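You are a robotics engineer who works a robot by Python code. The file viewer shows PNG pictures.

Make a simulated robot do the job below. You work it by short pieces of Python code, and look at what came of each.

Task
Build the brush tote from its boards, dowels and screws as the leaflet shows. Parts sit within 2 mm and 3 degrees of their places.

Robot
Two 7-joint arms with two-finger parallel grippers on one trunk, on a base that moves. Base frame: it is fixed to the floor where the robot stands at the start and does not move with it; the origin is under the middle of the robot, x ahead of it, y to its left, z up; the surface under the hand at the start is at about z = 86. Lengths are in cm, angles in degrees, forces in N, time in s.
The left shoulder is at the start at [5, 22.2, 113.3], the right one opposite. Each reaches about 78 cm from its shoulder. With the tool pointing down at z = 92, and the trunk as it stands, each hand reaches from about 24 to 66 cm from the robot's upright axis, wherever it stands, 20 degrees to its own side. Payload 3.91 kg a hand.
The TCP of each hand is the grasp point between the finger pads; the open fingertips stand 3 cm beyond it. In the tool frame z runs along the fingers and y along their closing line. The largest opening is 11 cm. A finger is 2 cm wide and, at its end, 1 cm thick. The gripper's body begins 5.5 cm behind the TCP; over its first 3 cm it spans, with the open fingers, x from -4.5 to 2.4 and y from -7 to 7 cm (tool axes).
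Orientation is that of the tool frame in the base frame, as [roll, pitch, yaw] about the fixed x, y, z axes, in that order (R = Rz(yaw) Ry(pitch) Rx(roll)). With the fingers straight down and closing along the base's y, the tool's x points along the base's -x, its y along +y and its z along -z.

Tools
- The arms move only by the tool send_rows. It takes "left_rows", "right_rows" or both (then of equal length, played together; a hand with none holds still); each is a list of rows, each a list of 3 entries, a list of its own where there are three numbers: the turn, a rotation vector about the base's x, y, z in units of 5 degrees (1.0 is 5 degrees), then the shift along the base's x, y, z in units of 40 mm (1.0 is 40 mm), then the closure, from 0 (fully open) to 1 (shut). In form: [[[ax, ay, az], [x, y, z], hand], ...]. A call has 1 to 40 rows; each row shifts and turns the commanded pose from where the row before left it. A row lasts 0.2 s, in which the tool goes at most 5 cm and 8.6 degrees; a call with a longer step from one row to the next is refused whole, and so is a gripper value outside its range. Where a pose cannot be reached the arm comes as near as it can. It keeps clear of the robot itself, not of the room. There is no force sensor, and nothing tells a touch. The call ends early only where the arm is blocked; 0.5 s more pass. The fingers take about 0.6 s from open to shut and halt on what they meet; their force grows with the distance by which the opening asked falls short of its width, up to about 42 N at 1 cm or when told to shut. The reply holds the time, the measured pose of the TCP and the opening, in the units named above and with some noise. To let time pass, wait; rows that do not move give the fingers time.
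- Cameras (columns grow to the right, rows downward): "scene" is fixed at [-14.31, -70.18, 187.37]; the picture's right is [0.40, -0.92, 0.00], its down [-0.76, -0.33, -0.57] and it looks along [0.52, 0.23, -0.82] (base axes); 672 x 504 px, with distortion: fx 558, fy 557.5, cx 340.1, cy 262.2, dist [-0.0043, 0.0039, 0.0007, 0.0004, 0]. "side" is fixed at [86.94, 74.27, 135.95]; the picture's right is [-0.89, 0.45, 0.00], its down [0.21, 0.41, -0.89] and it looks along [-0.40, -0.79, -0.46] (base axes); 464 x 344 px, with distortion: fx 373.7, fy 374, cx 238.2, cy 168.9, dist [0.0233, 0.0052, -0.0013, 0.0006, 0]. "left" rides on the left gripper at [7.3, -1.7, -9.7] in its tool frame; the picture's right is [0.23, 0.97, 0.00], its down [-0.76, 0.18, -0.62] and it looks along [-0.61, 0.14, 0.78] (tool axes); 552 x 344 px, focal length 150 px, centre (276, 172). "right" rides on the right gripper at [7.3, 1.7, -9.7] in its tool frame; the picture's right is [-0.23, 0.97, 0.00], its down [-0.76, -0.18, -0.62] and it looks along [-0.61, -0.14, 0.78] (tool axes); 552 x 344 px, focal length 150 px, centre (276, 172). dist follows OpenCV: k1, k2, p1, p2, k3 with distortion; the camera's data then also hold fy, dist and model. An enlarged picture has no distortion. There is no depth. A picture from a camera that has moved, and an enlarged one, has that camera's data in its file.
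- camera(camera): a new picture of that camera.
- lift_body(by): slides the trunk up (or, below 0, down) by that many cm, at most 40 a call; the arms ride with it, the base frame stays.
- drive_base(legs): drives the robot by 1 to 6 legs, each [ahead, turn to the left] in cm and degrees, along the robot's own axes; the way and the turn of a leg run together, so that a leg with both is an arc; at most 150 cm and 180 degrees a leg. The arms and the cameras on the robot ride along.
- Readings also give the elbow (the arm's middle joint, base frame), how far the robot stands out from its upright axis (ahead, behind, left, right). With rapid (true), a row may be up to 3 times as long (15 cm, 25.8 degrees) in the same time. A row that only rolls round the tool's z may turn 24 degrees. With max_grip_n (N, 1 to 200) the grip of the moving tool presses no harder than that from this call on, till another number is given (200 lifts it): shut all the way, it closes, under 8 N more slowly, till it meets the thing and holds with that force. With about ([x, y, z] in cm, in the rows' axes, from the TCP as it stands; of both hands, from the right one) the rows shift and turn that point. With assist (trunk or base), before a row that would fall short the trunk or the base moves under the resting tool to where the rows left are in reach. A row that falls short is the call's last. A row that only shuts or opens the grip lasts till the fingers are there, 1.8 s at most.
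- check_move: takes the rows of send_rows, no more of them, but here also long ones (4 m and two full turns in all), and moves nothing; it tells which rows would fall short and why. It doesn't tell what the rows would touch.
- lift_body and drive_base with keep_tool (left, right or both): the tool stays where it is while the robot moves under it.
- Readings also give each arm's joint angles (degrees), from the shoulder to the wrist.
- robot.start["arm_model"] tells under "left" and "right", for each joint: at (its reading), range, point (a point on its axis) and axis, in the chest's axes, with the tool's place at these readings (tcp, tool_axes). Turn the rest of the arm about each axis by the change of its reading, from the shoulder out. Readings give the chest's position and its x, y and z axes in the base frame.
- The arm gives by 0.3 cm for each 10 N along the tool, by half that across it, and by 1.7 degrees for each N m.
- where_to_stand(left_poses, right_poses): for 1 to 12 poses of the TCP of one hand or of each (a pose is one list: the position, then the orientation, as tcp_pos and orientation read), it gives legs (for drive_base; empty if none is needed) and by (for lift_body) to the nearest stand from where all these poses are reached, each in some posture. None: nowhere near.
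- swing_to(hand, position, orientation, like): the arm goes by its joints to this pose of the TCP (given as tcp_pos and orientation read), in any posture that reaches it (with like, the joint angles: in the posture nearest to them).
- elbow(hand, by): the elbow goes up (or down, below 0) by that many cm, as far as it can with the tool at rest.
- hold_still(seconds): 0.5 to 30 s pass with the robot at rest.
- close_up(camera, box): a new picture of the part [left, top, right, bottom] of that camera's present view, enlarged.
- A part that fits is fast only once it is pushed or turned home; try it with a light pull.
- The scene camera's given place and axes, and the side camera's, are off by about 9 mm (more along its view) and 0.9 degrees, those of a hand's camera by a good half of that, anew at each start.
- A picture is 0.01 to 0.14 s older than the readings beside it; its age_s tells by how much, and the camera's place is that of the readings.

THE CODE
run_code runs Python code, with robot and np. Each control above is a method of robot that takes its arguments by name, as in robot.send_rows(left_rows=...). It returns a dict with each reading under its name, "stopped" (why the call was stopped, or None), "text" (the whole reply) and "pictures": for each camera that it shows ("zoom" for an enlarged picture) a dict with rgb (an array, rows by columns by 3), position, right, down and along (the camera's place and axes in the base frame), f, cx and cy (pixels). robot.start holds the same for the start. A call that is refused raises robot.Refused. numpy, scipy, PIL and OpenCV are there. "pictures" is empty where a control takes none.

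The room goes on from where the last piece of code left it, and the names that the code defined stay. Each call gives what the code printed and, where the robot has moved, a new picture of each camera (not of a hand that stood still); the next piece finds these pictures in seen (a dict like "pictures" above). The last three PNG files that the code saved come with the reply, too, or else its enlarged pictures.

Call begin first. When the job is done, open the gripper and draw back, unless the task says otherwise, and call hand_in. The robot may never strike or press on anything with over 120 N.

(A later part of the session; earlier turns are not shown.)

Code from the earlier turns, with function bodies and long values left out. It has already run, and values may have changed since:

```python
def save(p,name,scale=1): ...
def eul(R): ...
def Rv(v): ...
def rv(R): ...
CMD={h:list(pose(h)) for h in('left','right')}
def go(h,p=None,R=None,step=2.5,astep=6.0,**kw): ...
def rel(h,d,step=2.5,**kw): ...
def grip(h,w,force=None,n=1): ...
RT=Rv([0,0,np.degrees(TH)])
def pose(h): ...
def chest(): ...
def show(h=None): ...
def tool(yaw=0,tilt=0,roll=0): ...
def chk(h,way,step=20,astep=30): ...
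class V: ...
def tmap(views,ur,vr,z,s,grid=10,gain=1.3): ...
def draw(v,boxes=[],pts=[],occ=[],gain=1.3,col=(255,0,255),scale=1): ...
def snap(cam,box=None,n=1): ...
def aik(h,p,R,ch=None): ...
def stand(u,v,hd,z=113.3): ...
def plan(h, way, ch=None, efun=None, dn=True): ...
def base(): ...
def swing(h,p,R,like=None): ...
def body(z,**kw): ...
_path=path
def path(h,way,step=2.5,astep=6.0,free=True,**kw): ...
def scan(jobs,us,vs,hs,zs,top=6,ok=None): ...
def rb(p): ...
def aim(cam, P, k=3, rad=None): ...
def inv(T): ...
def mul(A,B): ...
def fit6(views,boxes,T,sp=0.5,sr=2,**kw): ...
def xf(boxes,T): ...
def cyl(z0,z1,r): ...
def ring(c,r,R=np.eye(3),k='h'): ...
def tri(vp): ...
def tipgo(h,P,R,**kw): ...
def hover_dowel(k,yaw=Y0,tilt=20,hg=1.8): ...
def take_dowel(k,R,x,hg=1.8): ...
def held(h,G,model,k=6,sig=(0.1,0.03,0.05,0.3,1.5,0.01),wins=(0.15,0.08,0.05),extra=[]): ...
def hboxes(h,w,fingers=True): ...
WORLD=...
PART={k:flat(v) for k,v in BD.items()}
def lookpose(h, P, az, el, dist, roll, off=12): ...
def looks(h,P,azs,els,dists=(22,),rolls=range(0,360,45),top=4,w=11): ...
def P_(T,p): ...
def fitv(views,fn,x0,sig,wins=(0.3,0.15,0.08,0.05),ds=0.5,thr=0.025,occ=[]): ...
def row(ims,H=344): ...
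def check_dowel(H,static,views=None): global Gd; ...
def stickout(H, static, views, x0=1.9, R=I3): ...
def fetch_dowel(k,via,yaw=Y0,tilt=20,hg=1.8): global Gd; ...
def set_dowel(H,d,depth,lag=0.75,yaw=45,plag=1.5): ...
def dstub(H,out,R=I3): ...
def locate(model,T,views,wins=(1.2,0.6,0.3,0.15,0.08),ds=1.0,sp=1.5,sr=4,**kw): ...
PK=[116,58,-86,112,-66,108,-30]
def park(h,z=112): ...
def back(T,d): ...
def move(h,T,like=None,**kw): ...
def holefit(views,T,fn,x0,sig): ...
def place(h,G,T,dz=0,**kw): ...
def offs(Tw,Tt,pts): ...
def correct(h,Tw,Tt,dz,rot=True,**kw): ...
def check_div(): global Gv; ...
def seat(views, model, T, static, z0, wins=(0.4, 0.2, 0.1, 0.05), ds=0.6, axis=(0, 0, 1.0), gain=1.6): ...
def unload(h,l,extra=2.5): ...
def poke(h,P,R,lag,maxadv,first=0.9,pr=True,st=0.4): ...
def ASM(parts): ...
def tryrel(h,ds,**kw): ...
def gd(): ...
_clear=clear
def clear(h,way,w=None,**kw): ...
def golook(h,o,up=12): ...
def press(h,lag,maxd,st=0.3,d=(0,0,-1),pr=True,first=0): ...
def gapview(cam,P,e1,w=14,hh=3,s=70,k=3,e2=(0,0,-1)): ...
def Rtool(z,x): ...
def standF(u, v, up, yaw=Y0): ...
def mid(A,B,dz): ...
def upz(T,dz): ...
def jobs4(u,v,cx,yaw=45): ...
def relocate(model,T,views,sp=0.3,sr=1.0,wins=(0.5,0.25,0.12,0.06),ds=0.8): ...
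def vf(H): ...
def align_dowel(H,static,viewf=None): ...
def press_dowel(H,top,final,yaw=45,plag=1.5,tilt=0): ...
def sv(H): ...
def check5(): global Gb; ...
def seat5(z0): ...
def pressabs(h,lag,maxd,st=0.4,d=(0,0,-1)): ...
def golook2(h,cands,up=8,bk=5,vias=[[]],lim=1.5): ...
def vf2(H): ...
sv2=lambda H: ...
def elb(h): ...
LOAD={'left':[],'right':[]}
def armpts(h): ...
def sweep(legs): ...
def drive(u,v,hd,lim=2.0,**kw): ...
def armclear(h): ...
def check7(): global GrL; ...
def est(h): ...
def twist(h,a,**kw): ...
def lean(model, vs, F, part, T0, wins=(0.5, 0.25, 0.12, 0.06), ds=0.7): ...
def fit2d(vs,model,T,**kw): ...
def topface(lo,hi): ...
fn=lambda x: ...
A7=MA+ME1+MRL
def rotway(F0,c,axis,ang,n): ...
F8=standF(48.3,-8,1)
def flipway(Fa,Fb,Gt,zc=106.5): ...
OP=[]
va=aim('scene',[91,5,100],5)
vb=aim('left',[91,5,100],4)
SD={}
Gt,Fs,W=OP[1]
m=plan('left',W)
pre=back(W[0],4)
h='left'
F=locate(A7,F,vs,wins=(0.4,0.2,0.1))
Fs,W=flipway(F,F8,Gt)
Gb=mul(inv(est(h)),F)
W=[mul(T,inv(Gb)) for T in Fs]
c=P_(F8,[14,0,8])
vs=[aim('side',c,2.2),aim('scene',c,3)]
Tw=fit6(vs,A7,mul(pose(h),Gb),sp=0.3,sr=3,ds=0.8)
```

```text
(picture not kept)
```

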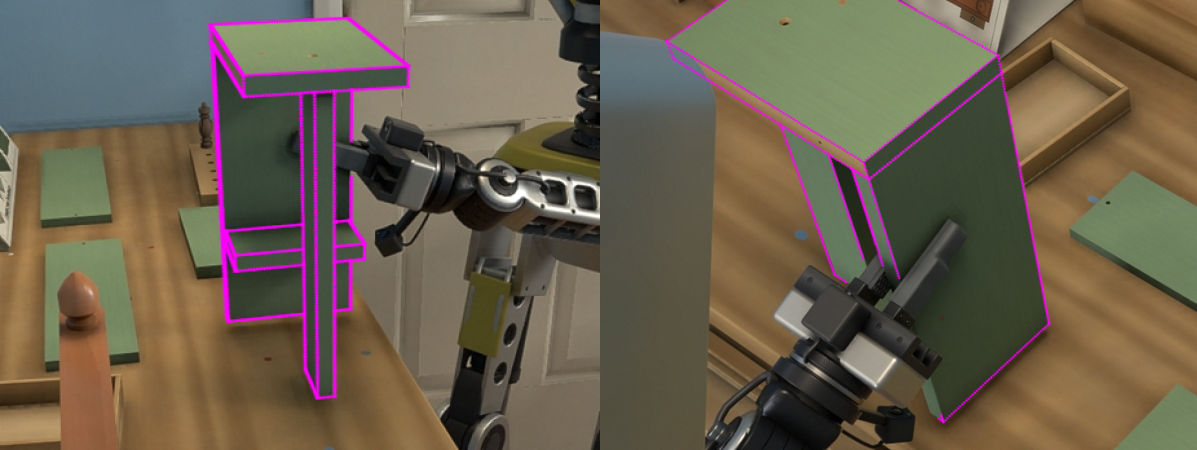

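```python
import inspect
show('left');show('right')
```

```text
left [ 44.67  -8.11 105.14] err [-0.14 -0.17  0.01] [-0.1 -0.1 -0.3] w 1.61 q [ 13   0 -30  94 -38   7  47]
right [ 48.25 -47.49 117.98] err [ 0.09  0.14 -0.02] [-0.1  0.1  0.1] w 10.95 q [129  85 -99 118 -76 112 -34]
at 1019 s; pictures: none, as the robot has not moved
```

```python
print(Tw[0]-F8[0])
correct('left',Tw,F8,0.3,step=0.4);show('left')
rel('left',[0,0,-0.2],step=0.2,free=False);show('left')
rel('left',[0,0,-0.2],step=0.2,free=False);show('left')
print(mul(est('left'),Gb)[0]-F8[0])
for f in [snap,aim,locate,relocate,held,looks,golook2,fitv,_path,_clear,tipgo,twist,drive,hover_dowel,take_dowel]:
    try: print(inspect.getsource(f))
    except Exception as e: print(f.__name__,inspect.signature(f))
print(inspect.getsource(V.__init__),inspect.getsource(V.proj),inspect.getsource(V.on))
```

```text
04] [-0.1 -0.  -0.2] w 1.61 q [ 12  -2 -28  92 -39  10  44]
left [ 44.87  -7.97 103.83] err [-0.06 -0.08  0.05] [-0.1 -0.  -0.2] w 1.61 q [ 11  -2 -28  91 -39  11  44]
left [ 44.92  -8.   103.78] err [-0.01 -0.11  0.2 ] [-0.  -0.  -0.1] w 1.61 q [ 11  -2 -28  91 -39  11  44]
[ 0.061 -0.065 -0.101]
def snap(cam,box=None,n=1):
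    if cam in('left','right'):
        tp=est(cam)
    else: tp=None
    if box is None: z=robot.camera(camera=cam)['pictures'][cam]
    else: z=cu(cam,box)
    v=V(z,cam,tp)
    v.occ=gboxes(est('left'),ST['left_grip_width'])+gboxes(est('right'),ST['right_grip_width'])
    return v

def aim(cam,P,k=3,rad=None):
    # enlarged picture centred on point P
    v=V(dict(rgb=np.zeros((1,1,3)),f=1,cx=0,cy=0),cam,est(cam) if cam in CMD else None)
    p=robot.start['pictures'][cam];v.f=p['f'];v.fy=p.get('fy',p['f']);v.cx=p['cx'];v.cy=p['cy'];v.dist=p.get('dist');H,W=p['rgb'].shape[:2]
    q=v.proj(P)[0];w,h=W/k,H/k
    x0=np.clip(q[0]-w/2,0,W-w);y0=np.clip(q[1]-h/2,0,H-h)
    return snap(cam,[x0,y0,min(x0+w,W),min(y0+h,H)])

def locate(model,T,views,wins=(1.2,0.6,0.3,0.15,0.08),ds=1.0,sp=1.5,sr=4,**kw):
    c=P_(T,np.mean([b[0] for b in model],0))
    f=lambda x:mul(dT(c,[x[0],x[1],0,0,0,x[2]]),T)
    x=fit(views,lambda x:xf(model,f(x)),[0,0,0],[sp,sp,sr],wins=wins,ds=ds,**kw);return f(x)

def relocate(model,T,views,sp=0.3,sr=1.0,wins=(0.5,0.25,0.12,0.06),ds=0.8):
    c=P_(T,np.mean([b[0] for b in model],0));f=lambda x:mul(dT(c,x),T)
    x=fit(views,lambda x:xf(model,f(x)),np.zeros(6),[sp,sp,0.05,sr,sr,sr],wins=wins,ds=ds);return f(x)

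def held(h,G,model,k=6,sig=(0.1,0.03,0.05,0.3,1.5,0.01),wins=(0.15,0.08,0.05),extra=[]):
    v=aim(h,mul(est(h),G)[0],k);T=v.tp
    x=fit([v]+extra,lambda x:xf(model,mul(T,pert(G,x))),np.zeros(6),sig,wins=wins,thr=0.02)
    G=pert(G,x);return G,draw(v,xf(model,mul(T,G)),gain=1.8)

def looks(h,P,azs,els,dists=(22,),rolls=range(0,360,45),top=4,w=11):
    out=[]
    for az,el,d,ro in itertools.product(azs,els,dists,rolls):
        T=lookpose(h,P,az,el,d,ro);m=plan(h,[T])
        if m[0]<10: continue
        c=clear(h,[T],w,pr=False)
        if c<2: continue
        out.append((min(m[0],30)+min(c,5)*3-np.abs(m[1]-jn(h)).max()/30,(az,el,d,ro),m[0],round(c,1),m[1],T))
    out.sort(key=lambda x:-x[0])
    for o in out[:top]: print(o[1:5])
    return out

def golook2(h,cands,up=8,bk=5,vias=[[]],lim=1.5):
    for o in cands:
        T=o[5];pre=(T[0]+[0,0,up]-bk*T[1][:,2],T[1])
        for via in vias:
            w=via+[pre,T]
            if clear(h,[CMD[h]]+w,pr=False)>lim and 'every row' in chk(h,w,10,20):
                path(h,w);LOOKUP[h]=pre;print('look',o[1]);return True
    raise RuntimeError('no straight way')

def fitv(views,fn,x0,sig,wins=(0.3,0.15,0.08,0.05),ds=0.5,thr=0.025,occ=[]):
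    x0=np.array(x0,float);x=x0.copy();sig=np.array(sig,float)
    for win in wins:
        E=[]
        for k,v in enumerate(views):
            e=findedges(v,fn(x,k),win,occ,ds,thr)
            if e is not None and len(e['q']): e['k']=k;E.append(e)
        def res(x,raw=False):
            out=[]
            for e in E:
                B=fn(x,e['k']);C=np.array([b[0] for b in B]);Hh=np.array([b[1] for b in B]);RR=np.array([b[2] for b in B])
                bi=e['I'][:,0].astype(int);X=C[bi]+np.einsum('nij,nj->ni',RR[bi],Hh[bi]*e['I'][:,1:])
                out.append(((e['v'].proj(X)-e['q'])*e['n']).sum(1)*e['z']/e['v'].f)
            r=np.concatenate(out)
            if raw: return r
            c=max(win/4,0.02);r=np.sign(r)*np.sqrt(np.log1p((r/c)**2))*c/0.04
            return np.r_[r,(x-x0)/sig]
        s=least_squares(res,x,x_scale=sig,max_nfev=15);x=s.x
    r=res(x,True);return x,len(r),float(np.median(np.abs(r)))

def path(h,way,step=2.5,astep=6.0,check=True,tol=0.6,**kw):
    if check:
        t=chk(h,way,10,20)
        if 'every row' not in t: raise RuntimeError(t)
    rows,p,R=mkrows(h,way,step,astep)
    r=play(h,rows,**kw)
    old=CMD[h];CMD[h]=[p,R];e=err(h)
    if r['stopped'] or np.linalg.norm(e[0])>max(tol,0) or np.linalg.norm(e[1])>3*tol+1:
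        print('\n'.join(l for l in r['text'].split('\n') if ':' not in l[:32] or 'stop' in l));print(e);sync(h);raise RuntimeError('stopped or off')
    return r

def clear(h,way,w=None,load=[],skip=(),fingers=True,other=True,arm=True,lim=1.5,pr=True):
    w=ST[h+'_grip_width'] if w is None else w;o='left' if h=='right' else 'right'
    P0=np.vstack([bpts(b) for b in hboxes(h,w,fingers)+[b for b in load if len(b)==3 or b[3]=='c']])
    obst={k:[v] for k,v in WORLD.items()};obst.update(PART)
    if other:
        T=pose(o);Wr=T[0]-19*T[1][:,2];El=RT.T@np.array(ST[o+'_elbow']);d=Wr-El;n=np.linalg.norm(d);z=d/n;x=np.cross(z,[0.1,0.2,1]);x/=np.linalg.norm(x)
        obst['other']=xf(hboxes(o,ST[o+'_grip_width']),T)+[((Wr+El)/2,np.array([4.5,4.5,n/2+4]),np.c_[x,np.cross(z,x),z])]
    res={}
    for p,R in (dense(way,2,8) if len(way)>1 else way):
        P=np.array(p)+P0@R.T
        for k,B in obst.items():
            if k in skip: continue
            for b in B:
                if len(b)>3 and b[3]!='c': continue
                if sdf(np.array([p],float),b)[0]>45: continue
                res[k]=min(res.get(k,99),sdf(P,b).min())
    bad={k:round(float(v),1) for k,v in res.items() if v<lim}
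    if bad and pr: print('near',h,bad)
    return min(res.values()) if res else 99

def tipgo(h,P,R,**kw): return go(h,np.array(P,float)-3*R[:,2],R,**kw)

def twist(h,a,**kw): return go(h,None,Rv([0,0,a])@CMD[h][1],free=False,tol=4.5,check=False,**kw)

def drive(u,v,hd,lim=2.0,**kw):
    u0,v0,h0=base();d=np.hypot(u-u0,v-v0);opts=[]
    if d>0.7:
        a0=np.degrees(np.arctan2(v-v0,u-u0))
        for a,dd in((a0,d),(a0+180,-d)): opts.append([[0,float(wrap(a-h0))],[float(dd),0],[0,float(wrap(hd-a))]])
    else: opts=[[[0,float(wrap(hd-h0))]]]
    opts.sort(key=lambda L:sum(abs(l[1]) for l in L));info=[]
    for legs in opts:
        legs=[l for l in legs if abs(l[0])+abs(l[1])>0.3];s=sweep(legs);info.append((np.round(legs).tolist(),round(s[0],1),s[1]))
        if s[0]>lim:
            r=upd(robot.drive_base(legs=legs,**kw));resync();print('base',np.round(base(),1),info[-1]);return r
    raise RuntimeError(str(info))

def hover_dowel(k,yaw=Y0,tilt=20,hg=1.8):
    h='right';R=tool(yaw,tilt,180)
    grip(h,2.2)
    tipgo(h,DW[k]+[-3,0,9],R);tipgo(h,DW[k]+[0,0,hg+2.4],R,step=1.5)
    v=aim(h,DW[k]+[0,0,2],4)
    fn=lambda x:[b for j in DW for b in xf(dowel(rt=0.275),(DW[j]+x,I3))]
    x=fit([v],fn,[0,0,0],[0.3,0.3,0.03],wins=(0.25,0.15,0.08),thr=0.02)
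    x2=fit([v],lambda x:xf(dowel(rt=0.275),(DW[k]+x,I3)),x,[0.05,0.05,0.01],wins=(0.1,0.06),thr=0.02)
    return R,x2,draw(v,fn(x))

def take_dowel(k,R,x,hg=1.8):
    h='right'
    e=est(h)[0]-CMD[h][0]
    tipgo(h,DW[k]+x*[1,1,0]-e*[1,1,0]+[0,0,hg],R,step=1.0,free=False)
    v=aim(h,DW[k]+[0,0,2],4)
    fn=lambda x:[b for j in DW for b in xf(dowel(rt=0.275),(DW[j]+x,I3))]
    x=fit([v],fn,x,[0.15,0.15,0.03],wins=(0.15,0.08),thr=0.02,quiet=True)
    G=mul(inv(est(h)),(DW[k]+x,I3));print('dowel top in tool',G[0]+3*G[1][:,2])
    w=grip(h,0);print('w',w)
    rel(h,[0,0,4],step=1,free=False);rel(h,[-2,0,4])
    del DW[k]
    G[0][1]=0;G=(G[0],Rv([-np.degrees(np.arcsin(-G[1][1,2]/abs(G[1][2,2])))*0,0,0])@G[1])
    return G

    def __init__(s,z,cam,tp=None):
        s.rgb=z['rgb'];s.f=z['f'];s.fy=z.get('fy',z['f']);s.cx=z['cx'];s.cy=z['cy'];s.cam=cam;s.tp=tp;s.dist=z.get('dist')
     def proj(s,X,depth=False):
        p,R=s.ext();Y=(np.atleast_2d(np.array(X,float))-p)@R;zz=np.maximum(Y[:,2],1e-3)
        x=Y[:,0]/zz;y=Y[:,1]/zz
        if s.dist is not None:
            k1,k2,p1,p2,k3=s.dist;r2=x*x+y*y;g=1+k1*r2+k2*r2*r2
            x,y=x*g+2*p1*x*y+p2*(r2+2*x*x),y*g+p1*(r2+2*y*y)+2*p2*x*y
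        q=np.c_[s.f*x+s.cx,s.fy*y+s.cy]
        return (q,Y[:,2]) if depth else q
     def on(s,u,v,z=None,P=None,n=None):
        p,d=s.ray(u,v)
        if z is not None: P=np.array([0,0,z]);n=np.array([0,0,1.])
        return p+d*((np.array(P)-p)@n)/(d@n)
at 1021 s; pictures: scene, left, side
```

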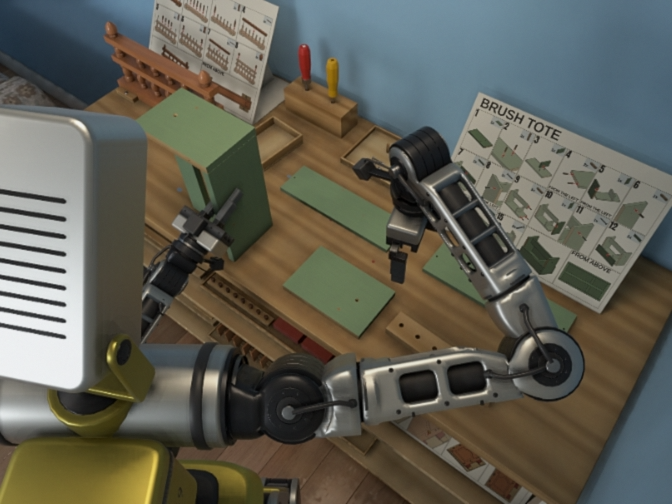

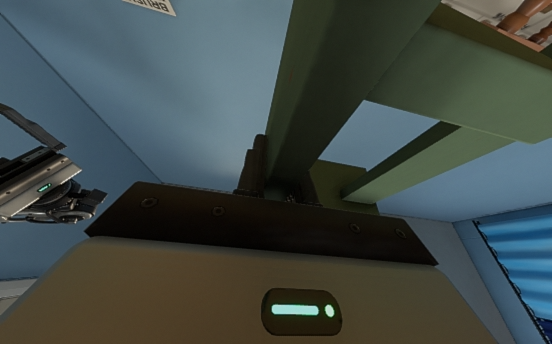

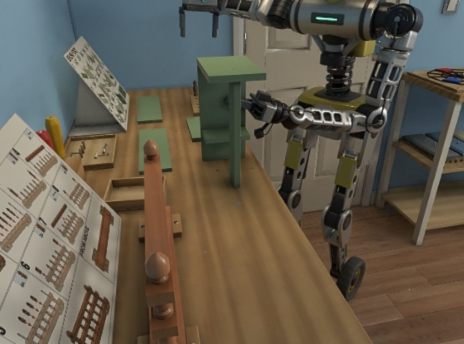

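```python
am=robot.start['arm_model']
print(am['right'].keys() if isinstance(am['right'],dict) else type(am['right']))
for h in ('left','right'):
    for j in am[h]['joints']: print(h,j['range'],np.round(j['point'],1),np.round(j['axis'],2))
    print(am[h]['tcp'])
print(chest(),base())
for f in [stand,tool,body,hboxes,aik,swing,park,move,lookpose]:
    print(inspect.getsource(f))
print(list(WORLD.keys()),list(PART.keys()))
```

```text
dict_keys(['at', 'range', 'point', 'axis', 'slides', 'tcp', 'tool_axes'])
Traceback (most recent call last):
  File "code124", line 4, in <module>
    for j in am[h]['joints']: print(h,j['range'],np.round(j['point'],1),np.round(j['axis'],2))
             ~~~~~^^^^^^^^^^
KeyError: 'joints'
at 1021 s; pictures: none, as the robot has not moved
```

```python
for h in ('left','right'): print(h,am[h]['range'],np.round(am[h]['point'],1).tolist(),am[h]['tcp'])
print(chest(),base())
print(list(WORLD.keys()),list(PART.keys()))
```

```text
left [[-66.0, 170.0], [-23.0, 147.0], [-147.0, 147.0], [2.0, 144.0], [-164.0, 164.0], [-115.0, 115.0], [-172.0, 172.0]] [[5.0, 15.8, 0.0], [5.0, 22.2, 0.0], [12.6, 24.7, 4.0], [30.8, 28.6, 13.6], [36.7, 22.2, 17.1], [46.3, 6.2, 22.9], [46.3, 6.2, 17.4]] [46.32, 6.16, 3.88]
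right [[-66.0, 170.0], [-23.0, 147.0], [-147.0, 147.0], [2.0, 144.0], [-164.0, 164.0], [-115.0, 115.0], [-172.0, 172.0]] [[5.0, -15.8, 0.0], [5.0, -22.2, 0.0], [5.4, -29.6, 5.0], [8.2, -46.3, 17.4], [16.3, -43.2, 21.1], [32.4, -33.4, 26.4], [32.4, -33.4, 20.8]] [32.43, -33.39, 7.35]
(array([  0.022, -35.077, 121.71 ]), array([[ 0.817, -0.577,  0.001],
       [ 0.577,  0.817,  0.   ],
       [-0.001,  0.   ,  1.   ]])) (np.float64(0.040916548110850465), np.float64(-35.113473565514575), np.float64(35.3))
['table', 'under', 'wall', 'rwall', 'rack', 'cleat', 'leaf2', 'leaf', 'leafb', 'leafc', 'block', 'sbox', 'bar', 'spindle', 'yel', 'red', 'sofa', 'tray', 'body'] ['endB', 'side1', 'side2']
at 1021 s; pictures: none, as the robot has not moved
```

```python
F=mul(est('left'),Gb);F=(F[0]*[1,1,0]+[0,0,F8[0][2]],F8[1])
rel('left',[0,0,0.12],step=0.2,free=False)
grip('left',5);LOAD['left']=[];PART['base']=xf(A7,F)
back('left',9);show('left')
for z in(130,135):
  for cz in (121,127,133,139):
    print(z,cz,[ (s,plan('right',[(np.array([48.5,6,z]),tool(0,0,0))],stand(*s,cz))[0]) for s in [(7.3,10,0),(7.3,10,30),(7.3,0,30),(7.3,-10,50),(0,10,30)]])
print(robot.where_to_stand(right_poses=[list(RT@np.array([48.5,6,160]))+list(eul(RT@tool(0,0,0)))]))
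```

```text
Traceback (most recent call last):
  File "code126", line 4, in <module>
    back('left',9);show('left')
    ~~~~^^^^^^^^^^
  File "code58", line 3, in back
    def back(T,d): return (T[0]-d*T[1][:,2],T[1])
                                  ~~~~^^^^^
TypeError: string indices must be integers, not 'tuple'
at 1023 s; pictures: scene, left, side
```

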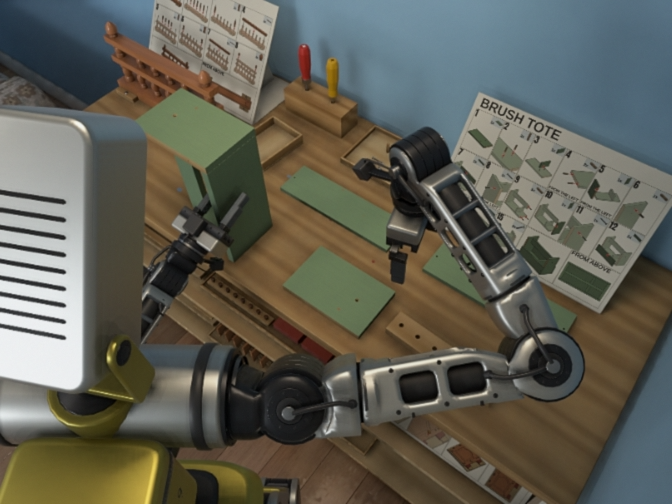

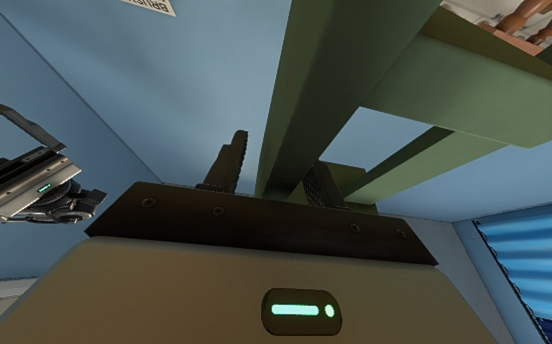

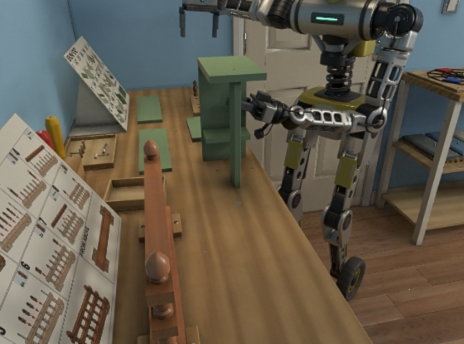

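```python
go('left',*back(CMD['left'],10),step=1.5);show('left')
for z in(130,135):
  for cz in (121,127,133,139):
    print(z,cz,[ (s,plan('right',[(np.array([48.5,6,z]),tool(0,0,0))],stand(*s,cz))[0]) for s in [(7.3,10,0),(7.3,10,30),(7.3,0,30),(7.3,-10,50),(0,10,30)]])
for z in (140,150,160):
  r=robot.where_to_stand(right_poses=[[float(x) for x in list(RT@np.array([48.5,6,z]))+list(eul(RT@tool(0,0,0)))]]);print({k:v for k,v in r.items() if k in('legs','by','text')})
```

```text
left [ 35.45  -7.81 100.26] err [-0.07 -0.01  0.02] [-0.  -0.  -0.1] w 4.98 q [ -6   4 -23 104 -41  18  45]
130 121 [((7.3, 10, 0), 16.2), ((7.3, 10, 30), 12.4), ((7.3, 0, 30), 17.6), ((7.3, -10, 50), 15.1), ((0, 10, 30), 12.3)]
130 127 [((7.3, 10, 0), 22.3), ((7.3, 10, 30), 17.9), ((7.3, 0, 30), 24.3), ((7.3, -10, 50), 20.9), ((0, 10, 30), 16.8)]
130 133 [((7.3, 10, 0), 26.6), ((7.3, 10, 30), 23.1), ((7.3, 0, 30), 28.5), ((7.3, -10, 50), 24.4), ((0, 10, 30), 20.8)]
130 139 [((7.3, 10, 0), 29.4), ((7.3, 10, 30), 18.6), ((7.3, 0, 30), 30.9), ((7.3, -10, 50), 28.6), ((0, 10, 30), 25.8)]
135 121 [((7.3, 10, 0), 9.6), ((7.3, 10, 30), 6.1), ((7.3, 0, 30), 12.7), ((7.3, -10, 50), 10.5), ((0, 10, 30), 7.6)]
135 127 [((7.3, 10, 0), 17.7), ((7.3, 10, 30), 13.1), ((7.3, 0, 30), 18.0), ((7.3, -10, 50), 15.4), ((0, 10, 30), 13.7)]
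135 133 [((7.3, 10, 0), 23.7), ((7.3, 10, 30), 19.1), ((7.3, 0, 30), 25.7), ((7.3, -10, 50), 22.2), ((0, 10, 30), 18.0)]
135 139 [((7.3, 10, 0), 27.8), ((7.3, 10, 30), 23.2), ((7.3, 0, 30), 29.7), ((7.3, -10, 50), 25.5), ((0, 10, 30), 21.3)]
{'text': 'legs: [[0.0, 45.0], [42.43, 0.0], [0.0, -45.0]]\nby: 0.0', 'legs': [[0.0, 45.0], [42.43, 0.0], [0.0, -45.0]], 'by': 0.0}
{'text': 'legs: None\nby: None', 'legs': None, 'by': None}
{'text': 'legs: None\nby: None', 'legs': None, 'by': None}
at 1025 s; pictures: scene, left, side
```

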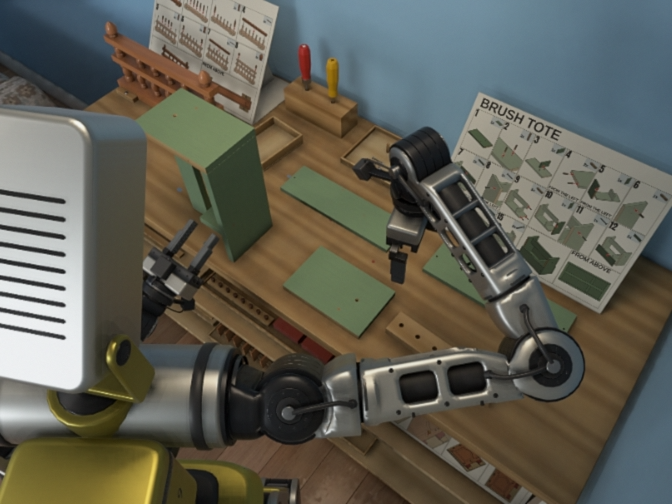

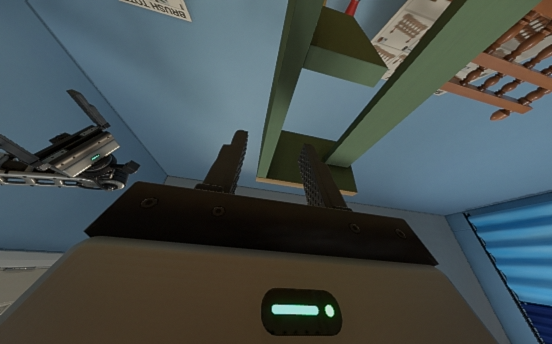

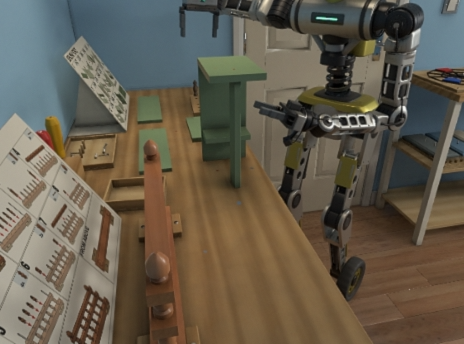

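```python
print({k:(np.round(WORLD[k][0],1),np.round(WORLD[k][1],1)) for k in('tray','block','sbox','rack','leaf','leafb','leafc','leaf2')})
Rs=tool(90,0,180)
jobs=[('right',[(np.array([83.45,-20,98]),Rs),(np.array([83.45,-20,89.7]),Rs)]),('right',[(np.array([85.5,-16.8,95]),Rs),(np.array([85.5,-16.8,89.7]),Rs)])]
o=scan(jobs,[7.3],[-26,-22,-18],[50,60,70],[113,117,121])
Hs=P_(F,[-1.6,0,14.8]);print(Hs)
for yw in(0,20,40,60,80,100):
    Rh=tool(yw,90,180);print(yw,[plan('right',[(Hs+[0,0,6]-2.75*Rh[:,2],Rh),(Hs+[0,0,1]-2.75*Rh[:,2],Rh)],stand(*s))[:2] for s in[(7.3,-22,60,121),(0,-22,35,121)]])
```

```text
{'tray': (array([ 87.5, -21.3,  87.1]), array([ 7.8, 11.5,  1.1])), 'block': (array([91.1,  4.2, 89.8]), array([4. , 9.5, 3.8])), 'sbox': (array([73.8,  8.4, 88. ]), array([7.4, 5.5, 2. ])), 'rack': (array([70.3, 37.7, 97. ]), array([ 4.2, 20.2, 11. ])), 'leaf': (array([ 85.4, -58. ,  89. ]), array([ 9.8, 21.2,  3. ])), 'leafb': (array([ 86.7, -58. ,  93. ]), array([ 8.5, 21.2,  7. ])), 'leafc': (array([ 88.7, -58. , 101. ]), array([ 6.5, 21.2, 15. ])), 'leaf2': (array([ 87. ,  37.2, 101. ]), array([ 9.5, 21.5, 15. ]))}
37.2 (7.3, -18, 70, 113) [(39.5, [121, 43, 105, 55, 49, 75, -110]), (37.2, [110, 46, 110, 44, 55, 78, -104])]
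36.9 (7.3, -18, 70, 117) [(41.1, [7, 106, -40, 56, -58, 74, -65]), (36.9, [98, 46, 108, 44, 68, 78, -106])]
35.1 (7.3, -22, 70, 113) [(38.5, [119, 40, 108, 54, 49, 76, -105]), (35.1, [108, 44, 112, 41, 55, 79, -99])]
34.9 (7.3, -22, 70, 117) [(38.4, [107, 40, 106, 55, 62, 76, -109]), (34.9, [97, 43, 109, 41, 68, 79, -101])]
32.8 (7.3, -26, 70, 113) [(36.4, [114, 37, 108, 52, 55, 79, -102]), (32.8, [103, 42, 110, 36, 61, 82, -94])]
32.5 (7.3, -18, 70, 121) [(37.0, [100, 44, 107, 55, 70, 75, -115]), (32.5, [81, 85, -100, 41, -76, 77, -65])]
[ 48.563   5.933 115.62 ]
0 [(2.8, array([ 140.,   -1., -139.,  115.,  -99.,  112.,  147.])), (10.1, array([ 56., -10., -52.,  90., 126., 105.,  53.]))]
20 [(4.8, array([ 36.,   4., -39., 132., 117., 105.,  28.])), (17.2, array([ 123.,    6., -122.,  108.,   33.,  -97.,  -57.]))]
40 [(-99, None), (24.4, array([  54.,   18.,  -51.,  120.,  -14.,  -80., -127.]))]
60 [(-99, None), (22.5, array([  46.,   25.,  -37.,  121.,   10.,  -56., -143.]))]
80 [(-99, None), (30.6, array([  68.,   49.,  -62.,  113.,   37.,  -22., -137.]))]
100 [(10.6, array([  42.,   98.,  -43.,  133., -108.,   -5.,   21.])), (46.7, array([ 61.,  43., -47.,  97., -63.,  32., -42.]))]
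at 1025 s; pictures: none, as the robot has not moved
```

```python
print(PK, 'LOAD',LOAD)
for h,s in(('left',1),('right',-1)):
    p=rb([30,s*22,112]);R=tool(base()[2],0,-s*90);print(h,p,plan(h,[(p,R)]),clear(h,[CMD[h],(p,R)]))
print(CMD['left'][0],eul(CMD['left'][1]))
```

```text
[116, 58, -86, 112, -66, 108, -30] LOAD {'left': [], 'right': []}
near left {'body': -0.8}
left [ 11.812   0.177 112.   ] (10.3, array([-46., 118.,  64., 134., -67.,  87., -23.]), array([-14.,  14., 132.])) -0.7623061052307527
right [ 37.238 -35.733 112.   ] (10.4, array([-47., 118.,  64., 134., -67.,  87., -24.]), array([ 41., -64., 132.])) 8.381527307120104
[ 35.526  -7.805 100.239] [ 0.826 69.725  0.336]
at 1025 s; pictures: none, as the robot has not moved
```

```python
def pre(T,u,v,hd):
    # pose to take now so that it becomes T after driving to (u,v,hd)
    u0,v0,h0=base();D=mul((np.array([u0,v0,0]),Rv([0,0,h0])),inv((np.array([u,v,0.]),Rv([0,0,hd]))));return mul(D,T)
Tq=pre((np.array([62,-24,112.]),Rs),7.3,-18,70);print(Tq[0],plan('right',[Tq]),clear('right',[CMD['right'],Tq]),chk('right',[Tq],10,20)[:200])
print(CMD['right'][1].round(2),Tq[1].round(2))
```

```text
[ 41.597 -71.186 112.   ] (26.0, array([ 140.,   11.,   91.,  118.,   47.,   61., -137.]), array([ 36., -46., 144.])) 12.786555116842912 every row is in reach
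[[-0.26  0.96  0.08]
 [ 0.97  0.26  0.02]
 [-0.    0.09 -1.  ]] [[ 0.57  0.82  0.  ]
 [ 0.82 -0.57  0.  ]
 [ 0.    0.   -1.  ]]
at 1025 s; pictures: scene, side
```

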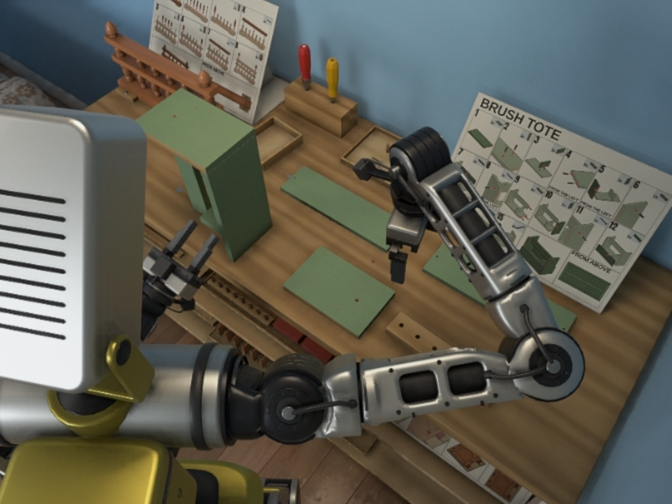

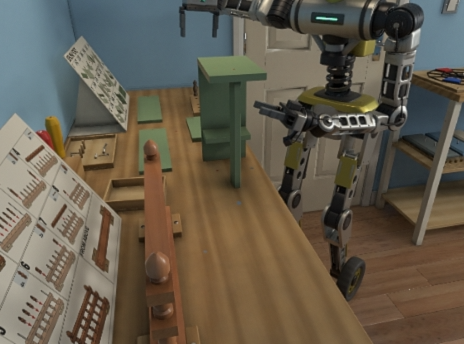

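```python
go('right',*Tq);show('right');print(elb('right'))
go('left',*upz(back(CMD['left'],3),3))
drive(7.3,-18,70);show('right');show('left')
body(118)
print(clear('right',[CMD['right'],(np.array([80,-19,103]),Rs)]))
go('right',[80,-19,103],Rs);grip('right',1.4);show('right');print(elb('right'),armclear('right'))
```

```text
right [ 41.58 -71.09 111.89] err [-0.01  0.07 -0.08] [ 0.2 -0.1  0. ] w 10.95 q [ 80 134 -68 118 -77  99 -34]
[ 14.611 -79.768 126.01 ]
base [  6.8 -18.2  70.2] ([[0.0, 32.0], [19.0, 0.0], [0.0, 3.0]], np.float64(6.5), 'rwall')
right [ 61.84 -23.7  111.95] err [0. 0. 0.] [0. 0. 0.] w 10.95 q [ 80 134 -68 118 -77  99 -34]
left [ 18.27  22.8  102.27] err [0. 0. 0.] [0. 0. 0.] w 4.98 q [-10   9 -23 112 -41  14  47]
chest [  7.072 -18.037 118.03 ] [47.0, 29.3, 31.8, 60.3]
7.445265454907485
right [ 80.08 -18.92 103.03] err [0.1  0.05 0.01] [0.  0.  0.1] w 1.36 q [ 71 102 -69  69 -87  94 -53]
[ 55.962 -34.956 119.95 ] (np.float64(10.1), 'wall')
at 1037 s; pictures: scene, right, left, side
```

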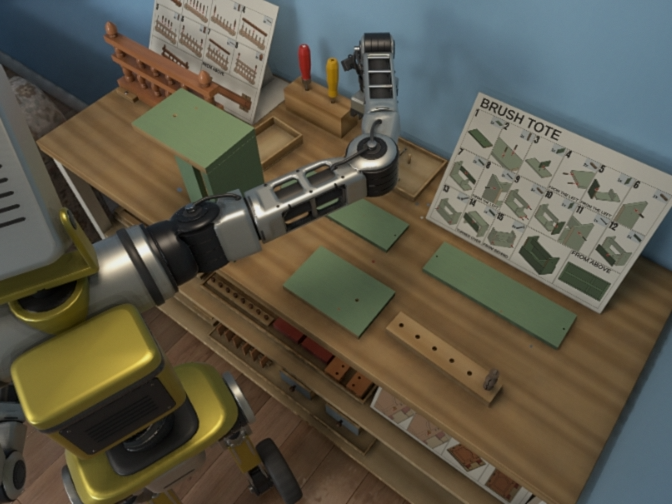

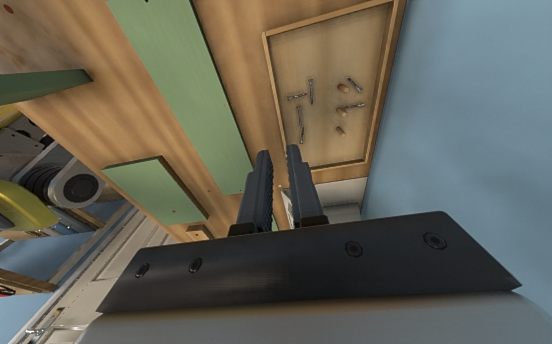

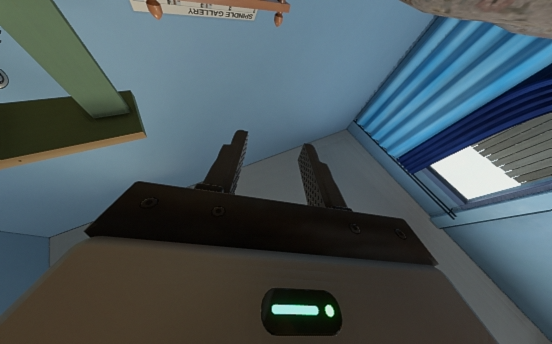

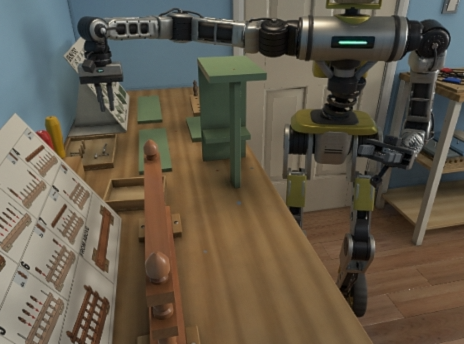

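```python
tipgo('right',[83.6,-21.5,91.0],Rs,step=2);show('right')
v=aim('right',[85,-19.5,86.9],4);v1=v
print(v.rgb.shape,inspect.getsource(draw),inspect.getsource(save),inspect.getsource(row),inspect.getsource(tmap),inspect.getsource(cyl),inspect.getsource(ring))
from PIL import Image
Image.fromarray(v.rgb).resize((v.rgb.shape[1]*2,v.rgb.shape[0]*2),Image.BICUBIC).save('a.png')
```

```text
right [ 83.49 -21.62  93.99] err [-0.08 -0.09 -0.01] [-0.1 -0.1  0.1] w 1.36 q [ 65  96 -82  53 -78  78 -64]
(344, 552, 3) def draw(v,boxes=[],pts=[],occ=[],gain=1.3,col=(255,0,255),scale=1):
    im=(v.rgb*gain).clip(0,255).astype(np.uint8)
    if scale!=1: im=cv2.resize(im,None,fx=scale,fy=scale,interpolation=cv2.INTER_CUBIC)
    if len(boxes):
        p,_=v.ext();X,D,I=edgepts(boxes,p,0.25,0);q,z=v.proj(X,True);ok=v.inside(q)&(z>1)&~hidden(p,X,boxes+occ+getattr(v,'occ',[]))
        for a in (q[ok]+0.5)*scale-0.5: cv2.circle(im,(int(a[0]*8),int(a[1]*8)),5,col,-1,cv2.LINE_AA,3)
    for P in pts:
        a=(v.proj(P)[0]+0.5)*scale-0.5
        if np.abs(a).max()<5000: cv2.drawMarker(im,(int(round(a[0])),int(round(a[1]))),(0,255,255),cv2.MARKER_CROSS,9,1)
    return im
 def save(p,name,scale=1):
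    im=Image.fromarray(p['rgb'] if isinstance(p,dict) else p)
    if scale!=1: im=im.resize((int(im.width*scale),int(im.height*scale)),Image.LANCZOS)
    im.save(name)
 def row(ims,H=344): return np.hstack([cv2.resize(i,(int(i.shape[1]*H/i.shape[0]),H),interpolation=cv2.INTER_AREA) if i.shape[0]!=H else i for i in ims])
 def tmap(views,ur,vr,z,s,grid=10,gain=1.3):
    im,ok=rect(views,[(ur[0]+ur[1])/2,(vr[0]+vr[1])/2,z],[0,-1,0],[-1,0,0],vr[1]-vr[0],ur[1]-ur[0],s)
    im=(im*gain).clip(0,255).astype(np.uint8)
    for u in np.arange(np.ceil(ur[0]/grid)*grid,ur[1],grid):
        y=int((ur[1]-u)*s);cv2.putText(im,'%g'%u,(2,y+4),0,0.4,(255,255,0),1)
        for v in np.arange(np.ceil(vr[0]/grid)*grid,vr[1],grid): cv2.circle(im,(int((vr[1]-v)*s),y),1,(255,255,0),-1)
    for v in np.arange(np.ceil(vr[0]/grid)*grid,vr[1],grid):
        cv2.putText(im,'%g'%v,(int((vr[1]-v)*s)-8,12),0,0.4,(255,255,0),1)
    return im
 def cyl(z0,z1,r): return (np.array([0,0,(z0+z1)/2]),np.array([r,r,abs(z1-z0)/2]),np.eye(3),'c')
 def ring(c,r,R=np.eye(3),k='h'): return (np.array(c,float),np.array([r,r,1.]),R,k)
at 1039 s; pictures: scene, right, side, t.png, a.png
```

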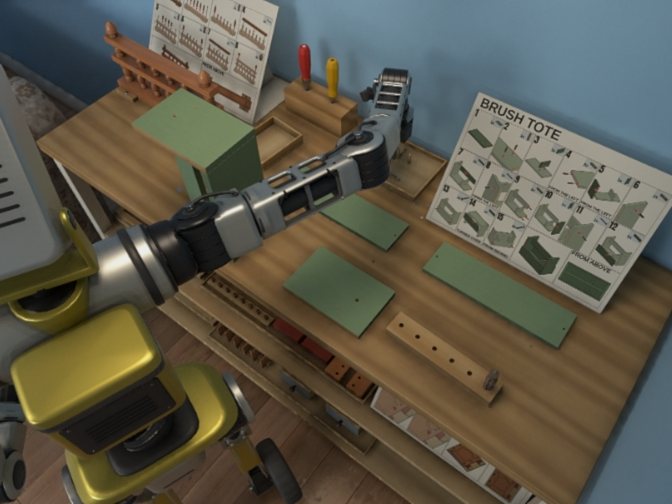

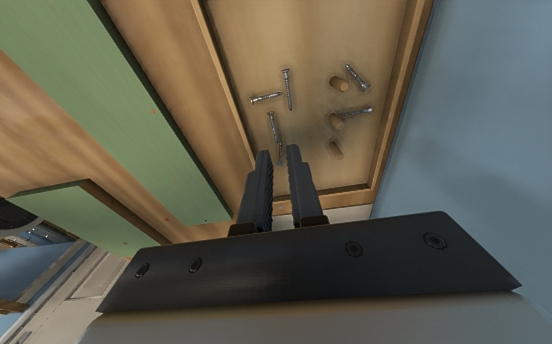

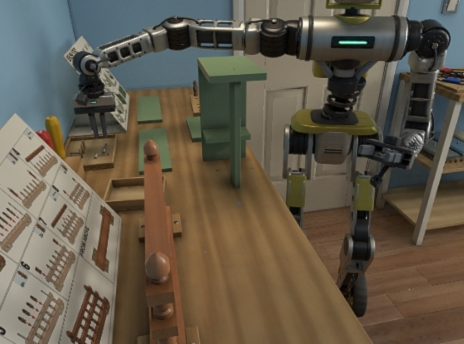

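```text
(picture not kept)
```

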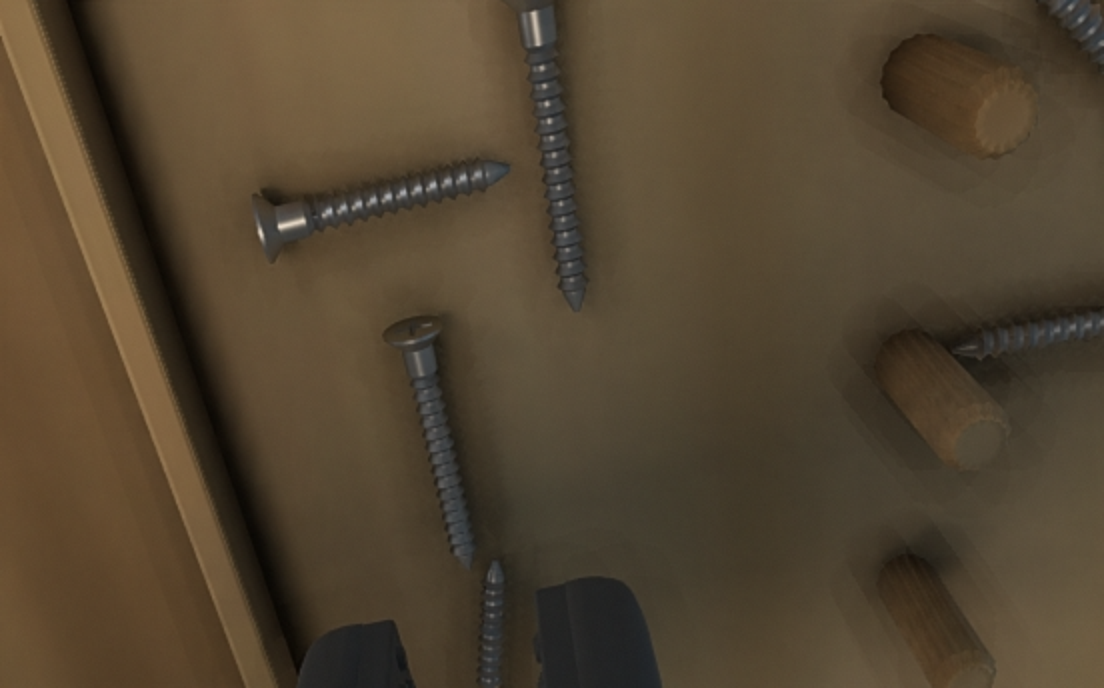

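```python
ZF=86.62
def px(v,x,y,z,s=2): return v.on((x+0.5)/s-0.5,(y+0.5)/s-0.5,z)
hd2=px(v1,413,331,ZF+0.38);tp2=px(v1,467,568,ZF+0.17);print(hd2,tp2,np.linalg.norm(hd2-tp2))
print('head dia',np.linalg.norm(px(v1,383,336,ZF+0.38)-px(v1,443,325,ZF+0.38)),'thread',np.linalg.norm(px(v1,553,278,ZF+0.2)-px(v1,590,276,ZF+0.2)),'shank',np.linalg.norm(px(v1,521,30,ZF+0.35)-px(v1,555,28,ZF+0.35)))
a=px(v1,260,228,ZF+0.38);b=px(v1,509,169,ZF+0.17);print(a,b,np.linalg.norm(a-b))
print(px(v1,577,311,ZF+0.17),px(v1,496,561,ZF+0.17))
v2=aim('side',[84,-19.5,87],6);v3=aim('right',hd2,6)
save(row([draw(v3,pts=[hd2,tp2],gain=1.6),draw(v2,pts=[hd2,tp2],gain=1.6)]),'a.png',1.5)
```

```text
[ 83.275 -18.918  87.   ] [ 83.209 -22.383  86.79 ] 3.4720885164476853
head dia 0.7676486509818898 thread 0.45690407345959166 shank 0.37132685038218016
[ 81.783 -17.354  87.   ] [ 84.805 -17.426  86.79 ] 3.029795483792681
[ 85.329 -19.197  86.79 ] [ 83.639 -22.367  86.79 ]
at 1039 s; pictures: t.png, a.png
```

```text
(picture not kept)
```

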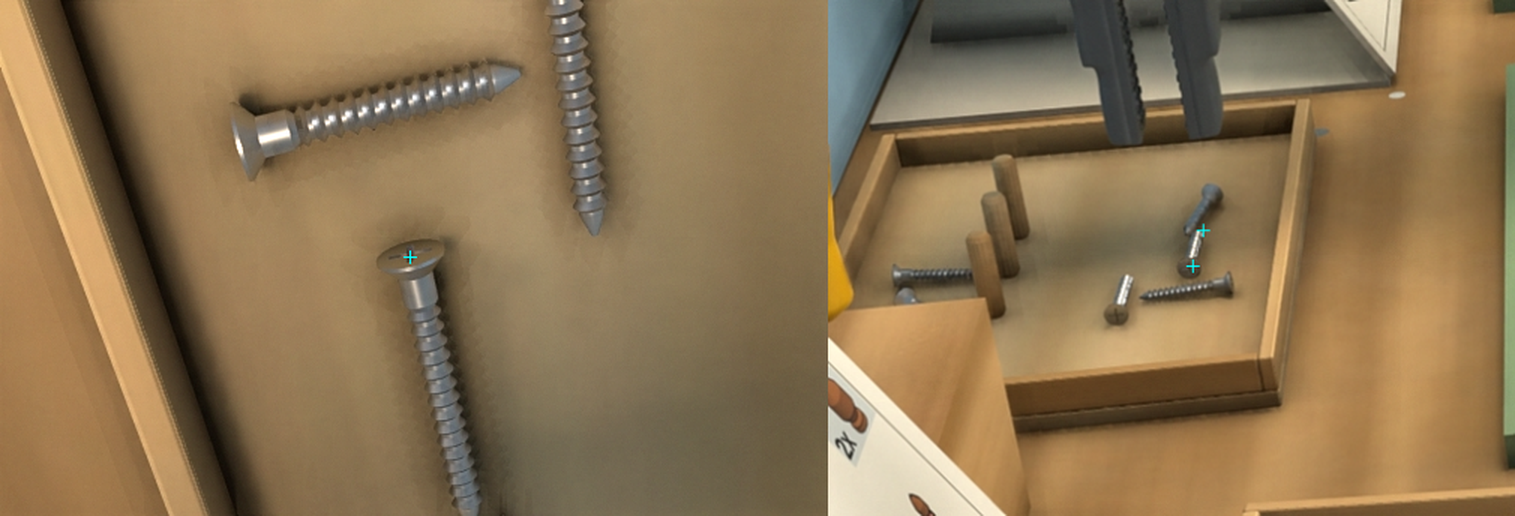

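```python
def screwgrip(hd,tp,off=1.35,tilt=0):
    d=(hd-tp)*[1,1,0];d/=np.linalg.norm(d);yaw=np.degrees(np.arctan2(d[1],d[0]));P=hd-off*d;P[2]=ZF
    return P,tool(yaw,tilt,180)
P,Rs=screwgrip(hd2,tp2)
grip('right',1.2)
tipgo('right',P+[0,0,2],Rs,step=1);tipgo('right',P+[0,0,0.6],Rs,step=0.7);show('right')
v3=aim('right',P,6);v2=aim('side',P,6)
save(row([draw(v3,pts=[hd2,tp2],gain=1.6),draw(v2,pts=[hd2,tp2,P_(est('right'),[0,0,3])],gain=1.6)]),'a.png',1.5)
```

```text
right [ 83.43 -20.33  90.11] err [ 0.15 -0.05 -0.09] [-0.2  0.   0.1] w 1.17 q [ 61  93 -86  52 -73  72 -62]
at 1041 s; pictures: scene, right, side, t.png, a.png
```

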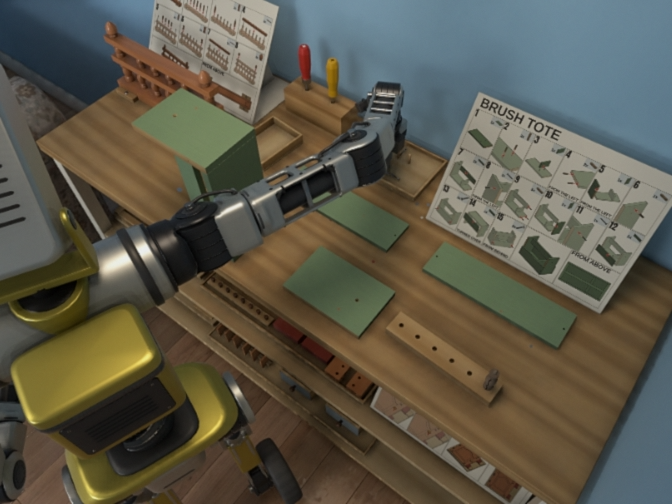

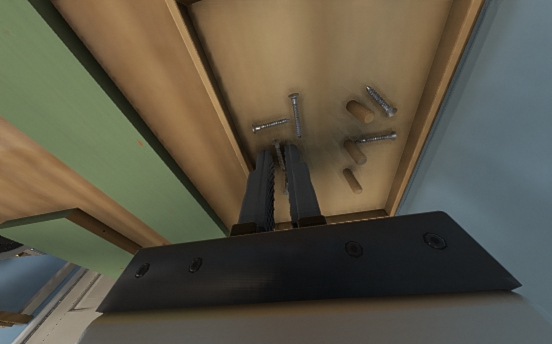

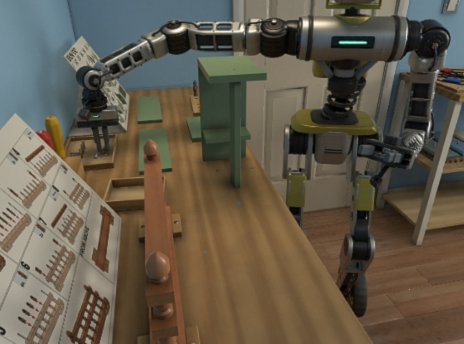

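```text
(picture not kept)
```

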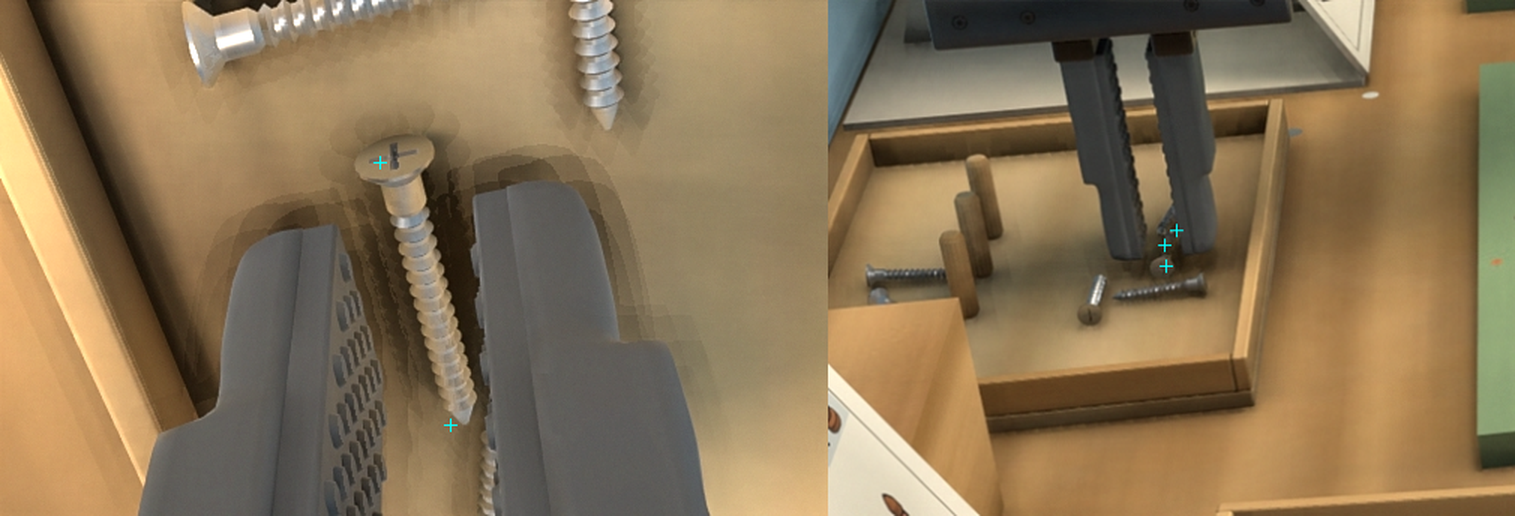

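```python
log=press('right',0.12,1.0,st=0.15);show('right');zt=est('right')[0][2]-3;print('floor at',zt)
rel('right',[0,0,log[-1][1]+0.05],step=0.3,free=False);show('right')
print(grip('right',0,force=20,n=2));show('right')
rel('right',[0,0,3],step=1,free=False);show('right')
P1=P_(est('right'),[0,0,3])
v3=aim('right',P1,6);v2=aim('side',P1,6)
save(row([draw(v3,gain=1.6),draw(v2,pts=[P1],gain=1.6)]),'a.png',1.5)
```

```text
(adv,lag) 0.03,0.12
right [ 83.35 -20.25  90.08] err [0.07 0.03 0.03] [-0.2  0.   0.1] w 1.17 q [ 61  93 -86  52 -73  71 -62]
floor at 87.071
right [ 83.34 -20.25  90.22] err [0.06 0.03 0.  ] [-0.3  0.   0.1] w 1.17 q [ 61  93 -86  52 -73  72 -62]
0.0
right [ 83.34 -20.25  90.23] err [0.06 0.03 0.01] [-0.2 -0.1  0.1] w 0.0 q [ 61  93 -86  52 -73  72 -62]
right [ 83.31 -20.24  93.31] err [0.02 0.04 0.09] [-0.2 -0.1  0.1] w 0.0 q [ 63  95 -81  54 -78  77 -61]
at 1044 s; pictures: scene, right, side, t.png, a.png
```

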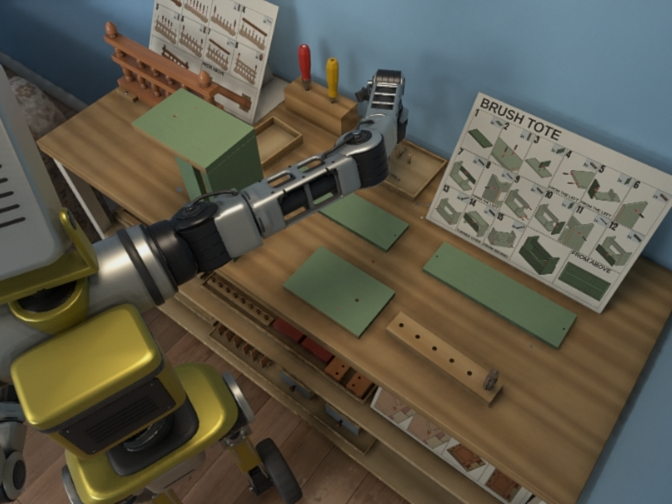

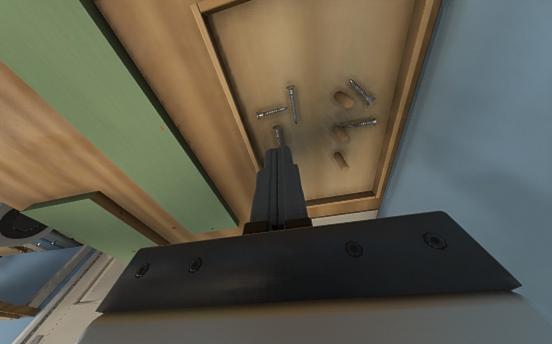

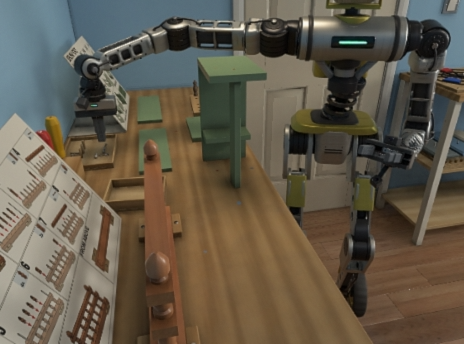

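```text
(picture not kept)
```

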